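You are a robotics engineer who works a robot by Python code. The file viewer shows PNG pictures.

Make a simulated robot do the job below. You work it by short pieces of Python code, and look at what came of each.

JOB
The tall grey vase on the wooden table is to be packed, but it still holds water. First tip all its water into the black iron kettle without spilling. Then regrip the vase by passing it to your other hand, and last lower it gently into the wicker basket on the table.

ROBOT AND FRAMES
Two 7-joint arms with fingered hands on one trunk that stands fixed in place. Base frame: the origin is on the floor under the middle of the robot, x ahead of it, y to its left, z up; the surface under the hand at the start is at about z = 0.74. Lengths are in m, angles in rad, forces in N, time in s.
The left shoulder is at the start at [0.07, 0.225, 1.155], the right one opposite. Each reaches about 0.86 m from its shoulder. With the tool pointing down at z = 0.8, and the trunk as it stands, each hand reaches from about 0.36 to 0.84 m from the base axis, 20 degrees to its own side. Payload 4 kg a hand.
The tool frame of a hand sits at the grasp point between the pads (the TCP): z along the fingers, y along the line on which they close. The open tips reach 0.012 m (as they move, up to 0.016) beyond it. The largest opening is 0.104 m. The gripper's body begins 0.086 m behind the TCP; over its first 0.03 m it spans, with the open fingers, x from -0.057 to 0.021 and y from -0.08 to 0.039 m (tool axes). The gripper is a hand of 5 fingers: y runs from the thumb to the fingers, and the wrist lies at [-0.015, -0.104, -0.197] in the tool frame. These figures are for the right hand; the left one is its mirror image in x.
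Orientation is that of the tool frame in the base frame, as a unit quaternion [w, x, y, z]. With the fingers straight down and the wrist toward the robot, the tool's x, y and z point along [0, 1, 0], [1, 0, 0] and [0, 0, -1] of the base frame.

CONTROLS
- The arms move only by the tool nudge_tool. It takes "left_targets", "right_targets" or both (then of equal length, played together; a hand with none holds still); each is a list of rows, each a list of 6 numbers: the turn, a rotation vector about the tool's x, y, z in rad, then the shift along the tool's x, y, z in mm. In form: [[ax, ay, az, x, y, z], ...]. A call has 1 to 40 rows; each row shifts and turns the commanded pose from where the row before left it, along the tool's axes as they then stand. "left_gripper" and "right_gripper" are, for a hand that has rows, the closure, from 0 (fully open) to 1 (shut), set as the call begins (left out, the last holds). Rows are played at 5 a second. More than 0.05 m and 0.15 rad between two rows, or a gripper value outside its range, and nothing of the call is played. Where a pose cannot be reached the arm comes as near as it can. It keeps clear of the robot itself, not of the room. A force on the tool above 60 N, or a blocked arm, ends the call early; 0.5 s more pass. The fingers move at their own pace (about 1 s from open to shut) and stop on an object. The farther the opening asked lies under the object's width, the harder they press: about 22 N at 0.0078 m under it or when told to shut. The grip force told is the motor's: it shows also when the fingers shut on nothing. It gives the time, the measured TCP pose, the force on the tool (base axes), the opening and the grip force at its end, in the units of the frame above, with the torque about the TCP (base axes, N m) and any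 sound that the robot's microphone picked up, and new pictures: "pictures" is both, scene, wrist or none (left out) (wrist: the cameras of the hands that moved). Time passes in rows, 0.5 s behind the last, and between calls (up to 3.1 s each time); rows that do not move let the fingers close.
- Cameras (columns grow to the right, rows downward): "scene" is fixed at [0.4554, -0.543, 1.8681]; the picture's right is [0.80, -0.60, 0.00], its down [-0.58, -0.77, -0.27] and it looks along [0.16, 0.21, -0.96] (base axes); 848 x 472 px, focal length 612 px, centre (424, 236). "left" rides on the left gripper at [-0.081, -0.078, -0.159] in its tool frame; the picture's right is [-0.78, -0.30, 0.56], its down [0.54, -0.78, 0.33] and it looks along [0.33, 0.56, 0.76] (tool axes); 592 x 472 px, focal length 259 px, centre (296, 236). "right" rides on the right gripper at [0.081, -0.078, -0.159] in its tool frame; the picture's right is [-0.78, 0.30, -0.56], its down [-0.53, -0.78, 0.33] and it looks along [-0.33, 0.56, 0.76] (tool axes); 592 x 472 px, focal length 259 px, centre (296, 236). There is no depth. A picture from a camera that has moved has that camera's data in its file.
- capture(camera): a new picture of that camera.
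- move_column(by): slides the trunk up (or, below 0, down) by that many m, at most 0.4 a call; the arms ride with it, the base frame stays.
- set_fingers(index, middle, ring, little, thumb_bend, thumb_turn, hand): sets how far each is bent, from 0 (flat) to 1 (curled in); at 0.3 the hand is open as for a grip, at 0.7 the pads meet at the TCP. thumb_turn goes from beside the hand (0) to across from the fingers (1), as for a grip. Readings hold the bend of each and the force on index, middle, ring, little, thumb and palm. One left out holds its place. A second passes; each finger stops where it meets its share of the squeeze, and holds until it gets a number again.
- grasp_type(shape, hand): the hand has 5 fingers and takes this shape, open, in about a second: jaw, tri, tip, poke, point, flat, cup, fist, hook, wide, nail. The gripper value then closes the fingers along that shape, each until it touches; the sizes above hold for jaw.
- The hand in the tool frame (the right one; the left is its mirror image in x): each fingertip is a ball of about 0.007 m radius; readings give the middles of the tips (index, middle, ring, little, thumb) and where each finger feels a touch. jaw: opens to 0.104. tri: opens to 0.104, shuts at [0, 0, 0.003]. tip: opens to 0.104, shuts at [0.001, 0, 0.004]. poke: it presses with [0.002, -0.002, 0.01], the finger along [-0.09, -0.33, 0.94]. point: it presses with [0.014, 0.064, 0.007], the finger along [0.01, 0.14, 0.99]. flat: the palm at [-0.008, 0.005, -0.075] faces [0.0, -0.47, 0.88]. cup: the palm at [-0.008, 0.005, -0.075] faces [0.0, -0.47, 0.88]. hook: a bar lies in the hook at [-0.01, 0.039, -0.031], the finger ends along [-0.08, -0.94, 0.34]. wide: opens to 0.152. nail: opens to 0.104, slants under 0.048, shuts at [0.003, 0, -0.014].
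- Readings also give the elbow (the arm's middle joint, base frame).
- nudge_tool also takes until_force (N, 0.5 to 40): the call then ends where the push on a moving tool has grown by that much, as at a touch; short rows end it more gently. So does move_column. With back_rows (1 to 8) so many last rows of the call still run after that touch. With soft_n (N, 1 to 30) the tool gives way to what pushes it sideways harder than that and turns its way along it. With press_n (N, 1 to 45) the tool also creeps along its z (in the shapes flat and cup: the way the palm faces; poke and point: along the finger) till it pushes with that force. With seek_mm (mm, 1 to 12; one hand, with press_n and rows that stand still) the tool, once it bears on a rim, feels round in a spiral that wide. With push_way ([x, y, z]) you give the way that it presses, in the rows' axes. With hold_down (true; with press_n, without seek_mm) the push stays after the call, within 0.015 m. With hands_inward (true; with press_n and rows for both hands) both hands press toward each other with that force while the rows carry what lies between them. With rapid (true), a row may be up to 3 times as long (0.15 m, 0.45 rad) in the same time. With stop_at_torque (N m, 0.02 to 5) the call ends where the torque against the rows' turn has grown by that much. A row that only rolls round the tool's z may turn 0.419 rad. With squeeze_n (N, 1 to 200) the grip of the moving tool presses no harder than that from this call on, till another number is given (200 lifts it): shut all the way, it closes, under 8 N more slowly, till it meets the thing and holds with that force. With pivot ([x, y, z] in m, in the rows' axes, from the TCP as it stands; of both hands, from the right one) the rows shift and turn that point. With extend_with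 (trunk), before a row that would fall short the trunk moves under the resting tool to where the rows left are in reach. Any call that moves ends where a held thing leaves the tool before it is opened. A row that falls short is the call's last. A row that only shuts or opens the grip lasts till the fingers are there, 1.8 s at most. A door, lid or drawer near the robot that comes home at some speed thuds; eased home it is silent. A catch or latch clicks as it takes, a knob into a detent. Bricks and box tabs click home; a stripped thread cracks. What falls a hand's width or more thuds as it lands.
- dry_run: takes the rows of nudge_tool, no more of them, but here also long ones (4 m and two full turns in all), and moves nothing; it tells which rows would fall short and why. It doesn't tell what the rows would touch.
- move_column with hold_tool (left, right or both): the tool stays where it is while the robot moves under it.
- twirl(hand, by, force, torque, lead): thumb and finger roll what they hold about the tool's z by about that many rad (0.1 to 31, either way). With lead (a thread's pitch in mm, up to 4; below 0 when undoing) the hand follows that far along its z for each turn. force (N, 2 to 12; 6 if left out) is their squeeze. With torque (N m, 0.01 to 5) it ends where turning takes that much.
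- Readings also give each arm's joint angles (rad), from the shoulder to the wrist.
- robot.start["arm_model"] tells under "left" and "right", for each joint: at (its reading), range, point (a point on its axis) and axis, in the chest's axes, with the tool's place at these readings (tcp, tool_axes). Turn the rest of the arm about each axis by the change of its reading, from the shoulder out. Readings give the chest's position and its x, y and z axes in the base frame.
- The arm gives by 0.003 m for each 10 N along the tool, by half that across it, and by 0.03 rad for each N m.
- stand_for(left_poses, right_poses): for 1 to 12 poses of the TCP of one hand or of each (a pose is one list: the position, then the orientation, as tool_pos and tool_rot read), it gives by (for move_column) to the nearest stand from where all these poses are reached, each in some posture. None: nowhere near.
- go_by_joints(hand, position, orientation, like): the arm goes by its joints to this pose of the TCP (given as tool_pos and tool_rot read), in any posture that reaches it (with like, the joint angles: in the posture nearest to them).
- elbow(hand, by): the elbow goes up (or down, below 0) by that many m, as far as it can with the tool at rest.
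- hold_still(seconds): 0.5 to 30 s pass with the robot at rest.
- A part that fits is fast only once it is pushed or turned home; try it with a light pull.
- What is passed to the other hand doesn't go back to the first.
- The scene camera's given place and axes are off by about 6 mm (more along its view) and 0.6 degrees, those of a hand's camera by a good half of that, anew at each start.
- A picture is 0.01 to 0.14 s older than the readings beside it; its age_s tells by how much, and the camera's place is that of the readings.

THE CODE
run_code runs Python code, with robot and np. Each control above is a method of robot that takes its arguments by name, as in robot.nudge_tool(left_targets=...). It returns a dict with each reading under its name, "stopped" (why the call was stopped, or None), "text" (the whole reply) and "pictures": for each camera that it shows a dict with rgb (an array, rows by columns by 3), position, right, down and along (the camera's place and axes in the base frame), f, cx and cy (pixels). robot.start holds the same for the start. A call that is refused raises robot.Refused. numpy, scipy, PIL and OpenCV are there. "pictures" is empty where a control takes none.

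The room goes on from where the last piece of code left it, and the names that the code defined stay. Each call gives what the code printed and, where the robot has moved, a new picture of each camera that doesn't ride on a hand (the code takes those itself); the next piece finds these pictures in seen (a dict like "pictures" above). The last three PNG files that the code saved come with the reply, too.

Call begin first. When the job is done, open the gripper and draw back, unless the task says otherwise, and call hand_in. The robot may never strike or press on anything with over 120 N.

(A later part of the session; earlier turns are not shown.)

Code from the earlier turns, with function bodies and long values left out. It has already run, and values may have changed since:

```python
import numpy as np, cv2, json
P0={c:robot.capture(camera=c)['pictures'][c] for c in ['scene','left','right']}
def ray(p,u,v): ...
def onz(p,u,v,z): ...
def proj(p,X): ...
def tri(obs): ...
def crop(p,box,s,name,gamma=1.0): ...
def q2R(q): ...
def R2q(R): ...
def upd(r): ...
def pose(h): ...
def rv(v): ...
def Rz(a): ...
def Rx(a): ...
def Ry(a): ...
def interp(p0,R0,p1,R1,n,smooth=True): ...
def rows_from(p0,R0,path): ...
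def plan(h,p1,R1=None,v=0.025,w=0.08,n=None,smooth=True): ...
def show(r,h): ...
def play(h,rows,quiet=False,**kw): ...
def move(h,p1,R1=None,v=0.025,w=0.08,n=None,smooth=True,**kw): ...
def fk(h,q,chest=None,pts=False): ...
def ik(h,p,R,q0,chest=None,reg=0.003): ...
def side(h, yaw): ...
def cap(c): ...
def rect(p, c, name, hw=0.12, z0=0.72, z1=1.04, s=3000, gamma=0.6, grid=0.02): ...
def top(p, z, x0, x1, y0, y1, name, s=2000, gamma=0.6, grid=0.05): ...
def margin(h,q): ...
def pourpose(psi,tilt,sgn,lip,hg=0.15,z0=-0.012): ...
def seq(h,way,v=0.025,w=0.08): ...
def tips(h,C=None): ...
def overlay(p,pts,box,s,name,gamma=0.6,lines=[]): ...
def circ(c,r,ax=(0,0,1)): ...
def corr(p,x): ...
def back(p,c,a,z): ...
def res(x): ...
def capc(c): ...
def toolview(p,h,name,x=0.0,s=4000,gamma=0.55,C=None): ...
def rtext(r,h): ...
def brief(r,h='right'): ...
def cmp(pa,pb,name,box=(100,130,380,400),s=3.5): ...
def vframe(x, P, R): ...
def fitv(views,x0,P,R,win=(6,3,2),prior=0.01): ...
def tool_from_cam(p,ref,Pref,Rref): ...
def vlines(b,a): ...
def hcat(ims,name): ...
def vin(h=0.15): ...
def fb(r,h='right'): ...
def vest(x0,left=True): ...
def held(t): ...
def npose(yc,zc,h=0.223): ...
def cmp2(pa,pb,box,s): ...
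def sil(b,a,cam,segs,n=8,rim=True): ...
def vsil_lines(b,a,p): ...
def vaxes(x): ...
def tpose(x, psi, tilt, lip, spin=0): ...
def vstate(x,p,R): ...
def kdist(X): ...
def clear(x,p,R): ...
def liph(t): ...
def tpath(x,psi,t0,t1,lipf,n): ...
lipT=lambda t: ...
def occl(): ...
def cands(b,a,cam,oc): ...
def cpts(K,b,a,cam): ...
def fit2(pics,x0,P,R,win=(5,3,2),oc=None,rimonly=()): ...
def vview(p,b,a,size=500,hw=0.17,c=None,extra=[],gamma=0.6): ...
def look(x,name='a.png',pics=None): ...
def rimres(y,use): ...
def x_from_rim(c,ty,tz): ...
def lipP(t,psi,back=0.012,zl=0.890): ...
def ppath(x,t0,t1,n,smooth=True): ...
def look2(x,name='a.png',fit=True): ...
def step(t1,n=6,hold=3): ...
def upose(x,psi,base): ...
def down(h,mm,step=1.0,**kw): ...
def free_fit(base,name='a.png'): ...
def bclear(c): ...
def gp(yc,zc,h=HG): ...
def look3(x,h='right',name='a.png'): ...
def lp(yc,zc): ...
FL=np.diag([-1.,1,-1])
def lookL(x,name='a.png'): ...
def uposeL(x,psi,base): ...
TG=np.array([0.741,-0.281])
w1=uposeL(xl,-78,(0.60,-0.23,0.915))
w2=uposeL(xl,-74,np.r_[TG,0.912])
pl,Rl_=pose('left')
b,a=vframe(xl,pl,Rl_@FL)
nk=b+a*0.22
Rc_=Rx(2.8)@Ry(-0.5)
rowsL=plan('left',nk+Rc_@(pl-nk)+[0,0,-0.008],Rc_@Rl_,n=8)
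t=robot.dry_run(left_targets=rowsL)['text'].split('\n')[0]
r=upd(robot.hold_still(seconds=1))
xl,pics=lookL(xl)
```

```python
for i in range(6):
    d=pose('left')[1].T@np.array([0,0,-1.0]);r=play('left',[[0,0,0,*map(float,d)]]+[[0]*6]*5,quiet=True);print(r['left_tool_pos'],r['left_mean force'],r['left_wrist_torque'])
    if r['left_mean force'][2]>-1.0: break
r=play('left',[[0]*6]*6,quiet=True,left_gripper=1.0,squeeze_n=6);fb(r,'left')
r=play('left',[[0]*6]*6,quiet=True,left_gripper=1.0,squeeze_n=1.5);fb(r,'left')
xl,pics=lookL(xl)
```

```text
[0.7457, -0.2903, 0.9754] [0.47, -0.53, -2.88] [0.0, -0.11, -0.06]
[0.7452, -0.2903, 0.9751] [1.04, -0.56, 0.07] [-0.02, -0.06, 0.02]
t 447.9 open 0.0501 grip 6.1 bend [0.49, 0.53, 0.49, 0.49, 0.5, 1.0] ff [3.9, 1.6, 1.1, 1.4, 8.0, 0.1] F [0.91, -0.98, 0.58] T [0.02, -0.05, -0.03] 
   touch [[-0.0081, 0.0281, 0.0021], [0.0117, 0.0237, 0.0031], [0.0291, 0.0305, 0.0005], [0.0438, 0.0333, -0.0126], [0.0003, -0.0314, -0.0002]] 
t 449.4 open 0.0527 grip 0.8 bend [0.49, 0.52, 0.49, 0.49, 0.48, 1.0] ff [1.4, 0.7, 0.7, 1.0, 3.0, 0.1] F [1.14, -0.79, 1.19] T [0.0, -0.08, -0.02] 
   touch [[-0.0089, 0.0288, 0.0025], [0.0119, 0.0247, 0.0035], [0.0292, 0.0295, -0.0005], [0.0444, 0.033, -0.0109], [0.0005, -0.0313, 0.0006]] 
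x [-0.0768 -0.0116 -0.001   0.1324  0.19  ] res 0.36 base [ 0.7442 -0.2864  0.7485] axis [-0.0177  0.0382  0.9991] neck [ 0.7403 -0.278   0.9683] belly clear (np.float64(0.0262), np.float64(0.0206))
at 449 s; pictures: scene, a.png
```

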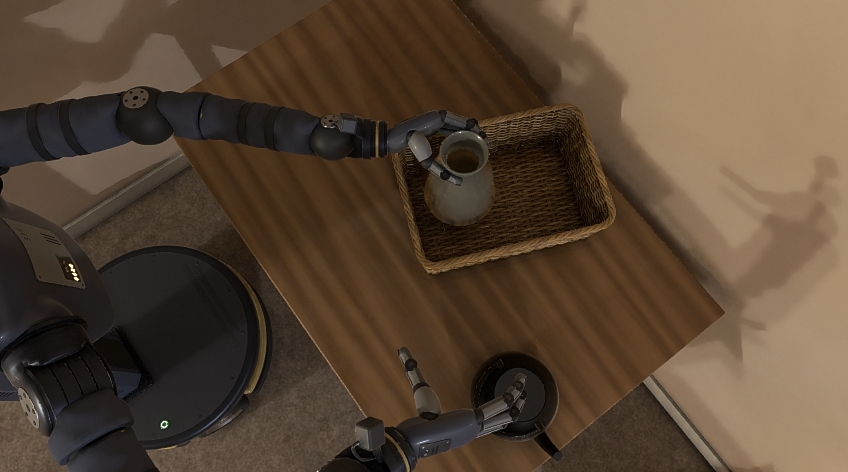

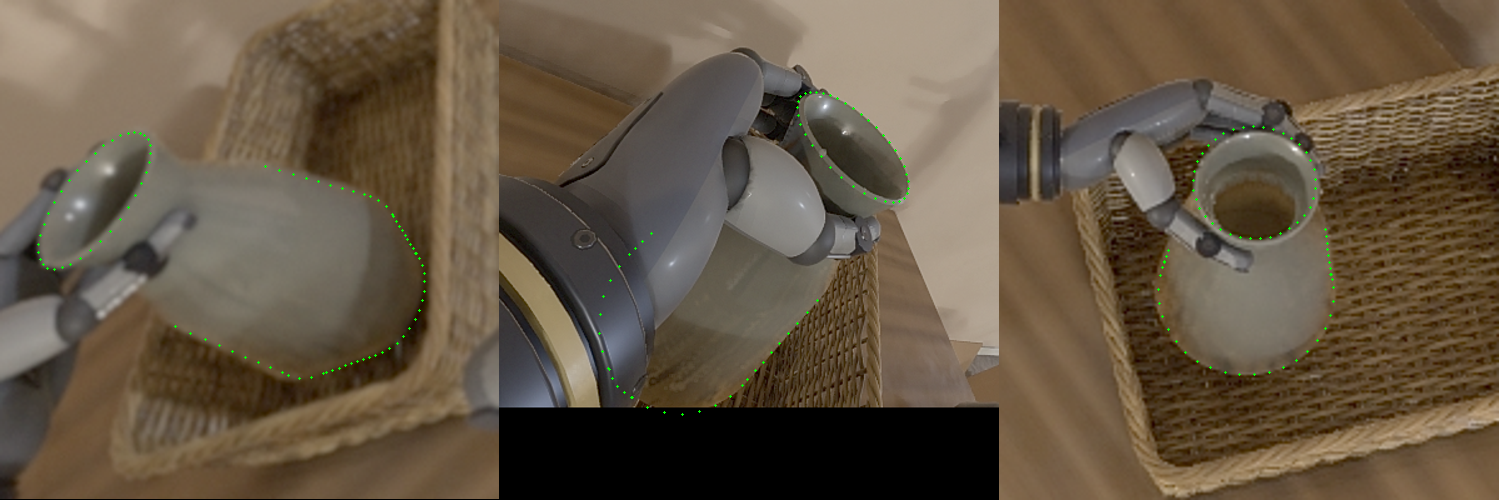

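```python
for g_ in [0.42,0.36,0.28,0.15,0.0]:
    r=play('left',[[0]*6]*3,quiet=True,left_gripper=g_);fb(r,'left')
r=upd(robot.hold_still(seconds=1.5));fb(r,'left')
xl,pics=lookL(xl);toolview(pics[0],'left','b.png',-0.003)
```

```text
t 451.9 open 0.0594 grip 0.2 bend [0.46, 0.49, 0.46, 0.46, 0.46, 1.0] ff [0.9, 0.1, 0.1, 0.0, 0.0, 0.0] F [0.86, -0.32, -0.07] T [0.01, 0.02, -0.05] 
   touch [[-0.008, 0.0324, 0.0022], None, None, None, None] 
t 452.9 open 0.0681 grip 0.1 bend [0.44, 0.44, 0.44, 0.44, 0.44, 0.99] ff [0.2, 0.1, 0.0, 0.0, 0.1, 0.1] F [0.7, 0.07, 0.04] T [0.0, 0.05, -0.02] 
   touch None 
t 453.9 open 0.0761 grip 0.1 bend [0.41, 0.41, 0.42, 0.42, 0.41, 0.99] ff [0.1, 0.0, 0.1, 0.0, 0.0, 0.1] F [-0.07, 0.01, -0.12] T [0.02, 0.01, -0.04] 
   touch None 
t 454.9 open 0.0893 grip 0.1 bend [0.36, 0.36, 0.36, 0.39, 0.35, 0.98] ff [0.1, 0.0, 0.1, 0.0, 0.0, 0.0] F [0.17, 0.18, -0.21] T [0.01, 0.01, 0.01] 
   touch None 
t 460.5 open 0.0982 grip 0.0 bend [0.3, 0.3, 0.3, 0.3, 0.34, 0.98] ff [0.0, 0.0, 0.0, 0.0, 0.0, 0.1] F [-0.03, 0.04, -0.08] T [0.02, -0.02, -0.05] 
   touch None 
t 462.0 open 0.0982 grip 0.2 bend [0.3, 0.3, 0.3, 0.3, 0.34, 0.98] ff [0.0, 0.0, 0.1, 0.1, 0.0, 0.1] F [0.09, 0.22, -0.13] T [-0.01, 0.0, 0.0] 
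   touch None 
x [-0.076  -0.0091 -0.0032  0.1492  0.1707] res 0.47 base [ 0.744  -0.2856  0.7476] axis [0.0061 0.024  0.9997] neck [ 0.7453 -0.2803  0.9675] belly clear (np.float64(0.0275), np.float64(0.0202))
at 462 s; pictures: scene, a.png, b.png
```

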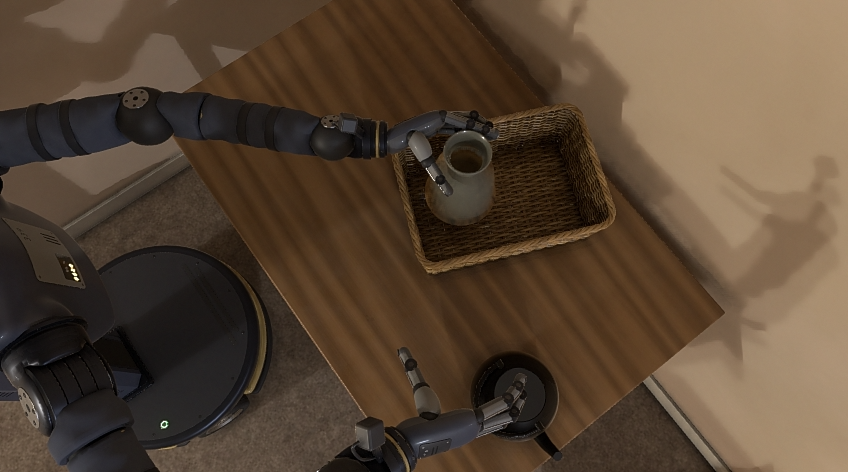

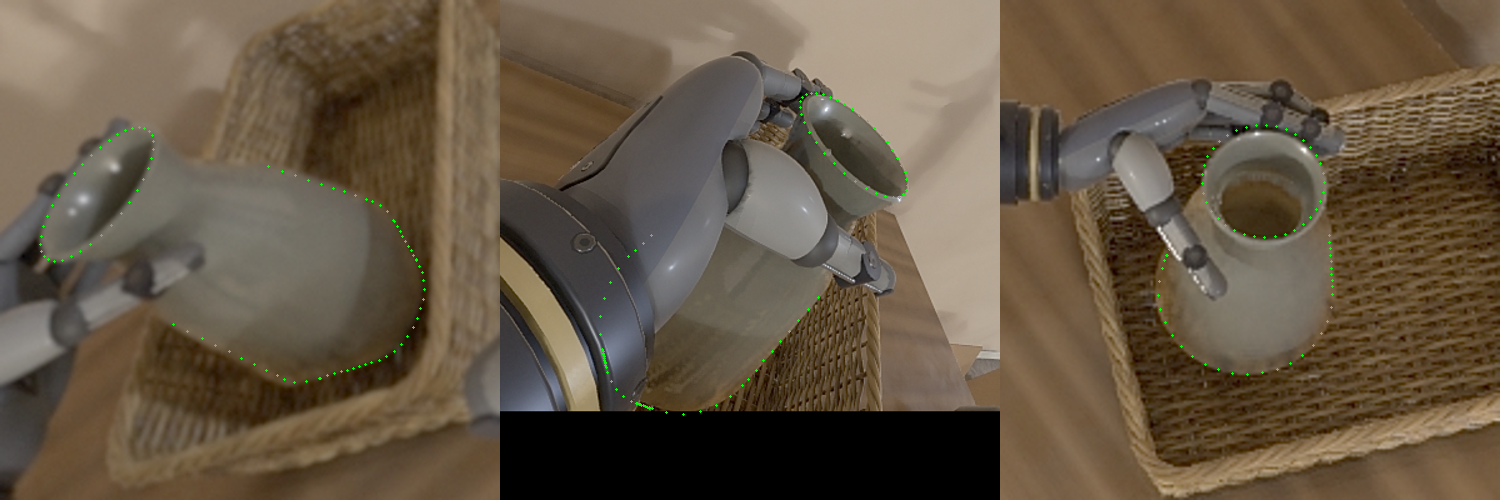

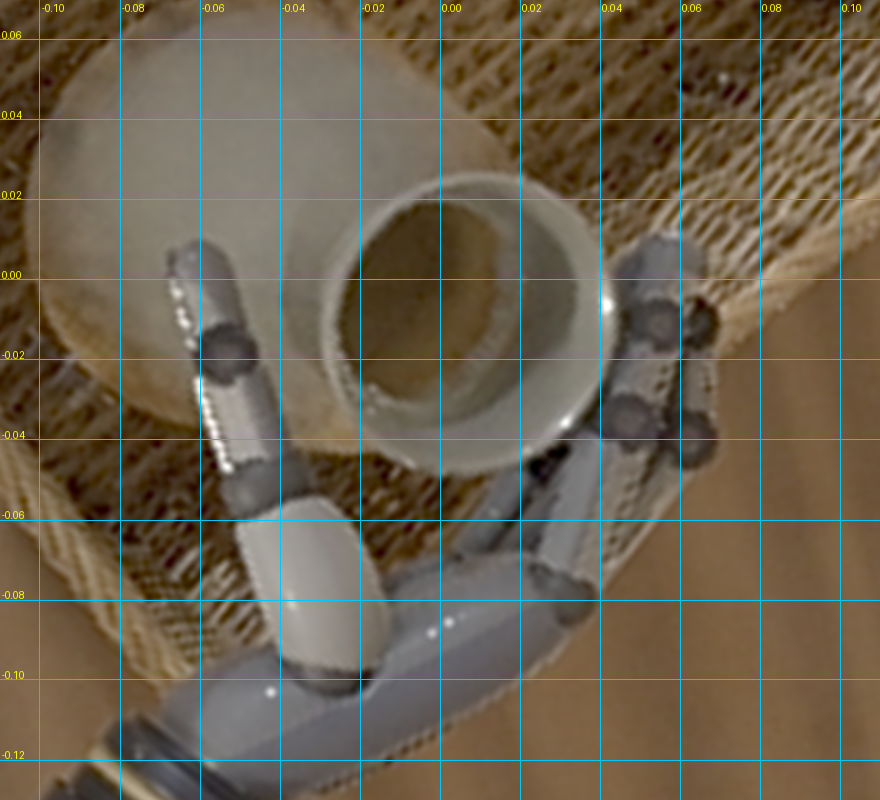

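```python
rowsL=[[0,0,0,0,0,-4]]*5+[[0,0,0,-1,0,-10]]*10;print(robot.dry_run(left_targets=rowsL)['text'].split('\n')[0])
r=play('left',rowsL,until_force=4)
r=upd(robot.move_column(by=0.18));print(r['stopped'],r['chest position'])
pl,Rl_=pose('left');r=move('left',(0.58,-0.02,pl[2]),Rl_@Ry(15))
pr,Rr=pose('right');rowsR=plan('right',(0.40,-0.62,pr[2]-0.05),Rr);t=robot.dry_run(right_targets=rowsR)['text'].split('\n')[0];print(t)
if t.startswith('every'): r=play('right',rowsR)
r=upd(robot.hold_still(seconds=2))
Sf,Lf,Rf_=capc('scene'),capc('left'),capc('right')
_=crop(Lf,(0,0,592,472),2,'b.png',0.7);_=crop(Rf_,(0,0,592,472),2,'c.png',0.7)
hcat([crop(Sf,(370,80,640,472),2.6,'tmp.jpg',0.6),cmp2(P0['scene'],Sf,(370,80,640,472),2.6)],'a.png')
```

```text
every row is in reach
t 467.6 stopped None | tool_pos=[0.7121, -0.1786, 1.0014] tool_rot=[0.548, 0.494, 0.573, -0.356] contact_force=[0.3, 0.0, 0.6] wrist_torque=[0.0, -0.01, 0.02] opening=0.0982 grip_force=0.1 finger forces=[0.0, 0.0, 0.1, 0.1, 0.0, 0.1] joint angles=[1.501, 0.124, -1.349, 1.232, 0.288, -0.487, 2.489] elbow=[0.4019, 0.2473, 0.9493]
None [0.0002, -0.0002, 1.1498]
t 473.3 stopped None | tool_pos=[0.5796, -0.0182, 1.1802] tool_rot=[0.468, 0.537, 0.641, -0.287] contact_force=[0.2, 0.5, -0.7] wrist_torque=[-0.01, 0.01, 0.01] opening=0.0982 grip_force=0.0 finger forces=[0.0, 0.1, 0.1, 0.0, 0.0, 0.0] joint angles=[1.693, 0.714, -1.464, 2.026, 0.627, -0.819, 2.361] elbow=[0.3294, 0.4268, 1.1885]
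every row is in reach
t 475.9 stopped None | tool_pos=[0.4009, -0.621, 1.1891] tool_rot=[-0.173, 0.813, 0.294, 0.472] contact_force=[-0.3, 0.2, 0.0] wrist_torque=[0.04, -0.02, 0.01] opening=0.1407 grip_force=0.0 finger forces=[0.0, 0.1, 0.0, 0.0, 0.0, 0.1] joint angles=[-0.576, 1.162, 1.45, 1.648, 1.602, -1.285, 0.911] elbow=[0.0098, -0.5362, 1.0556]
at 478 s; pictures: scene, b.png, c.png, a.png
```

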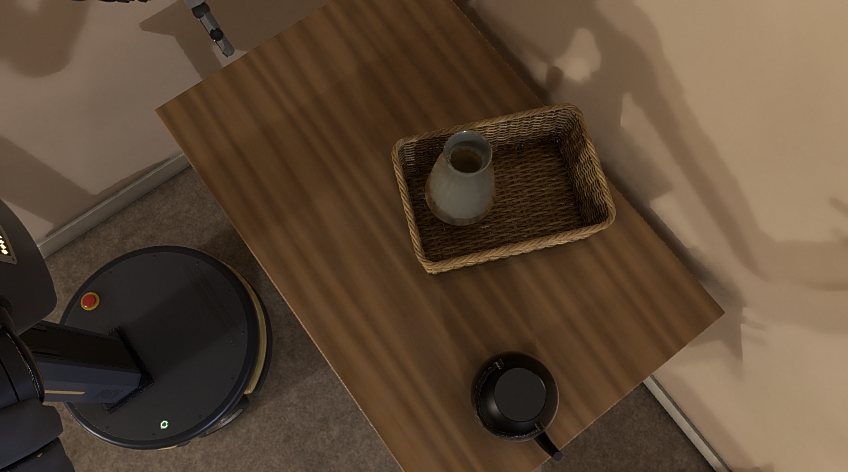

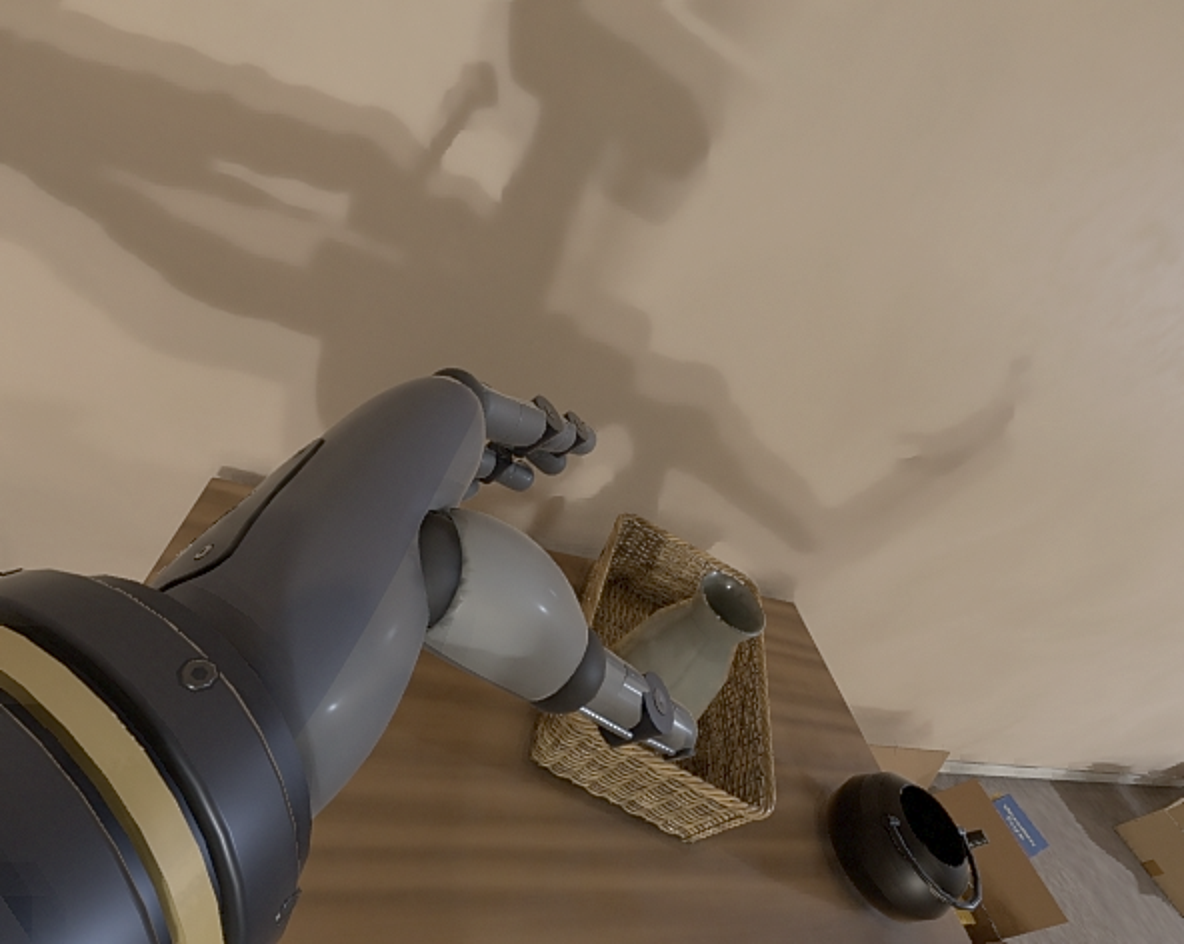

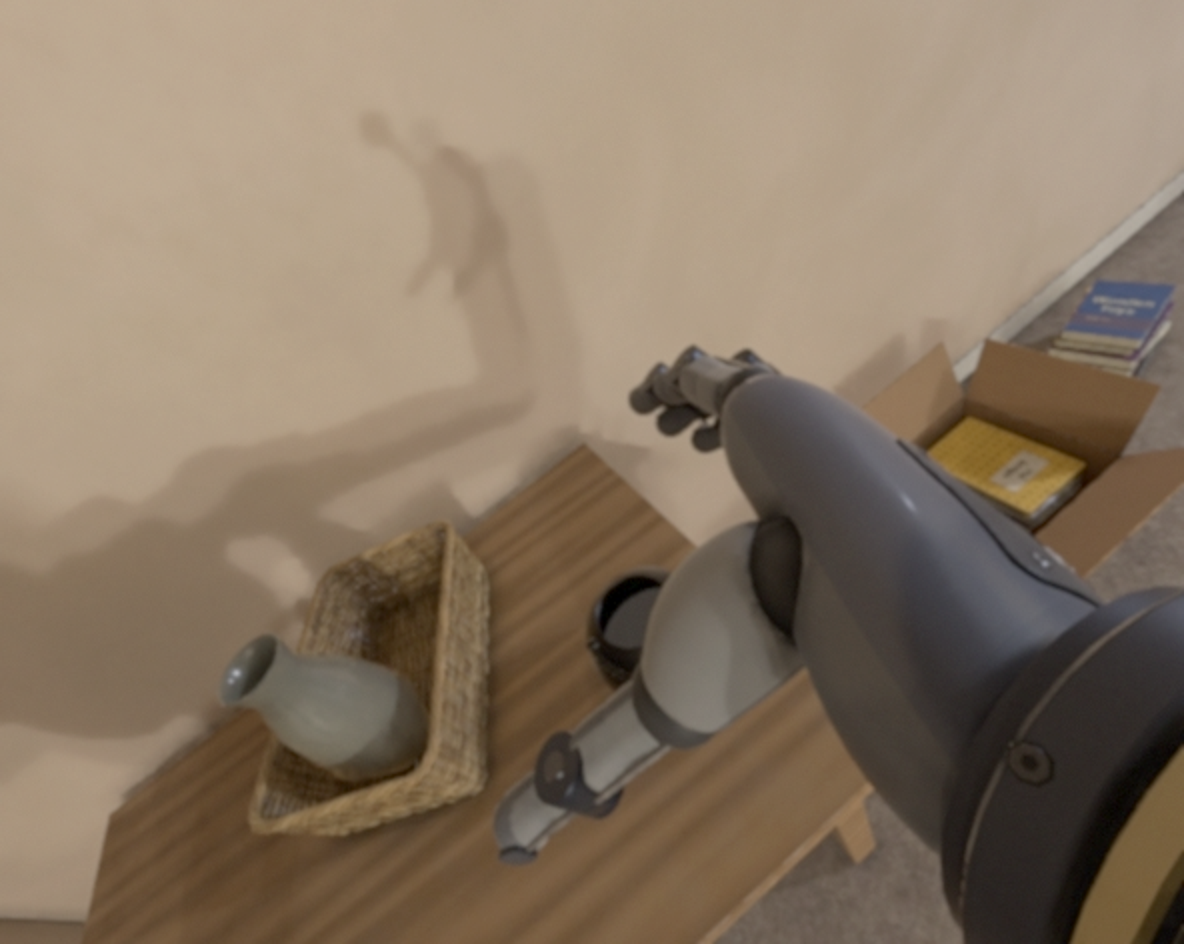

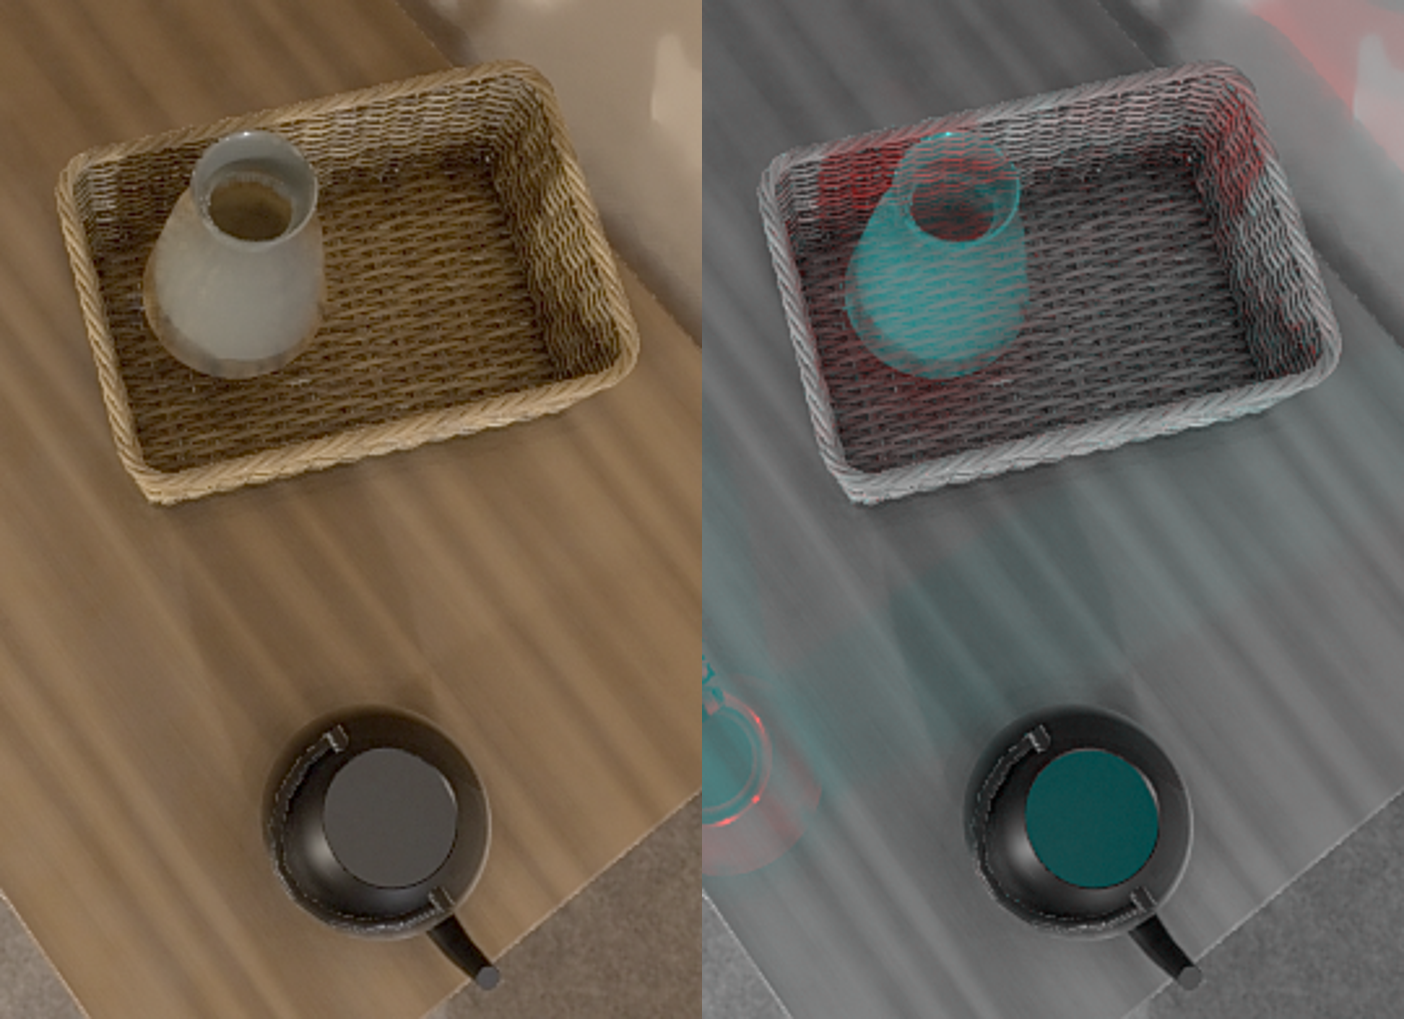

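Request:
hand_in()

```text
Handed in.
```

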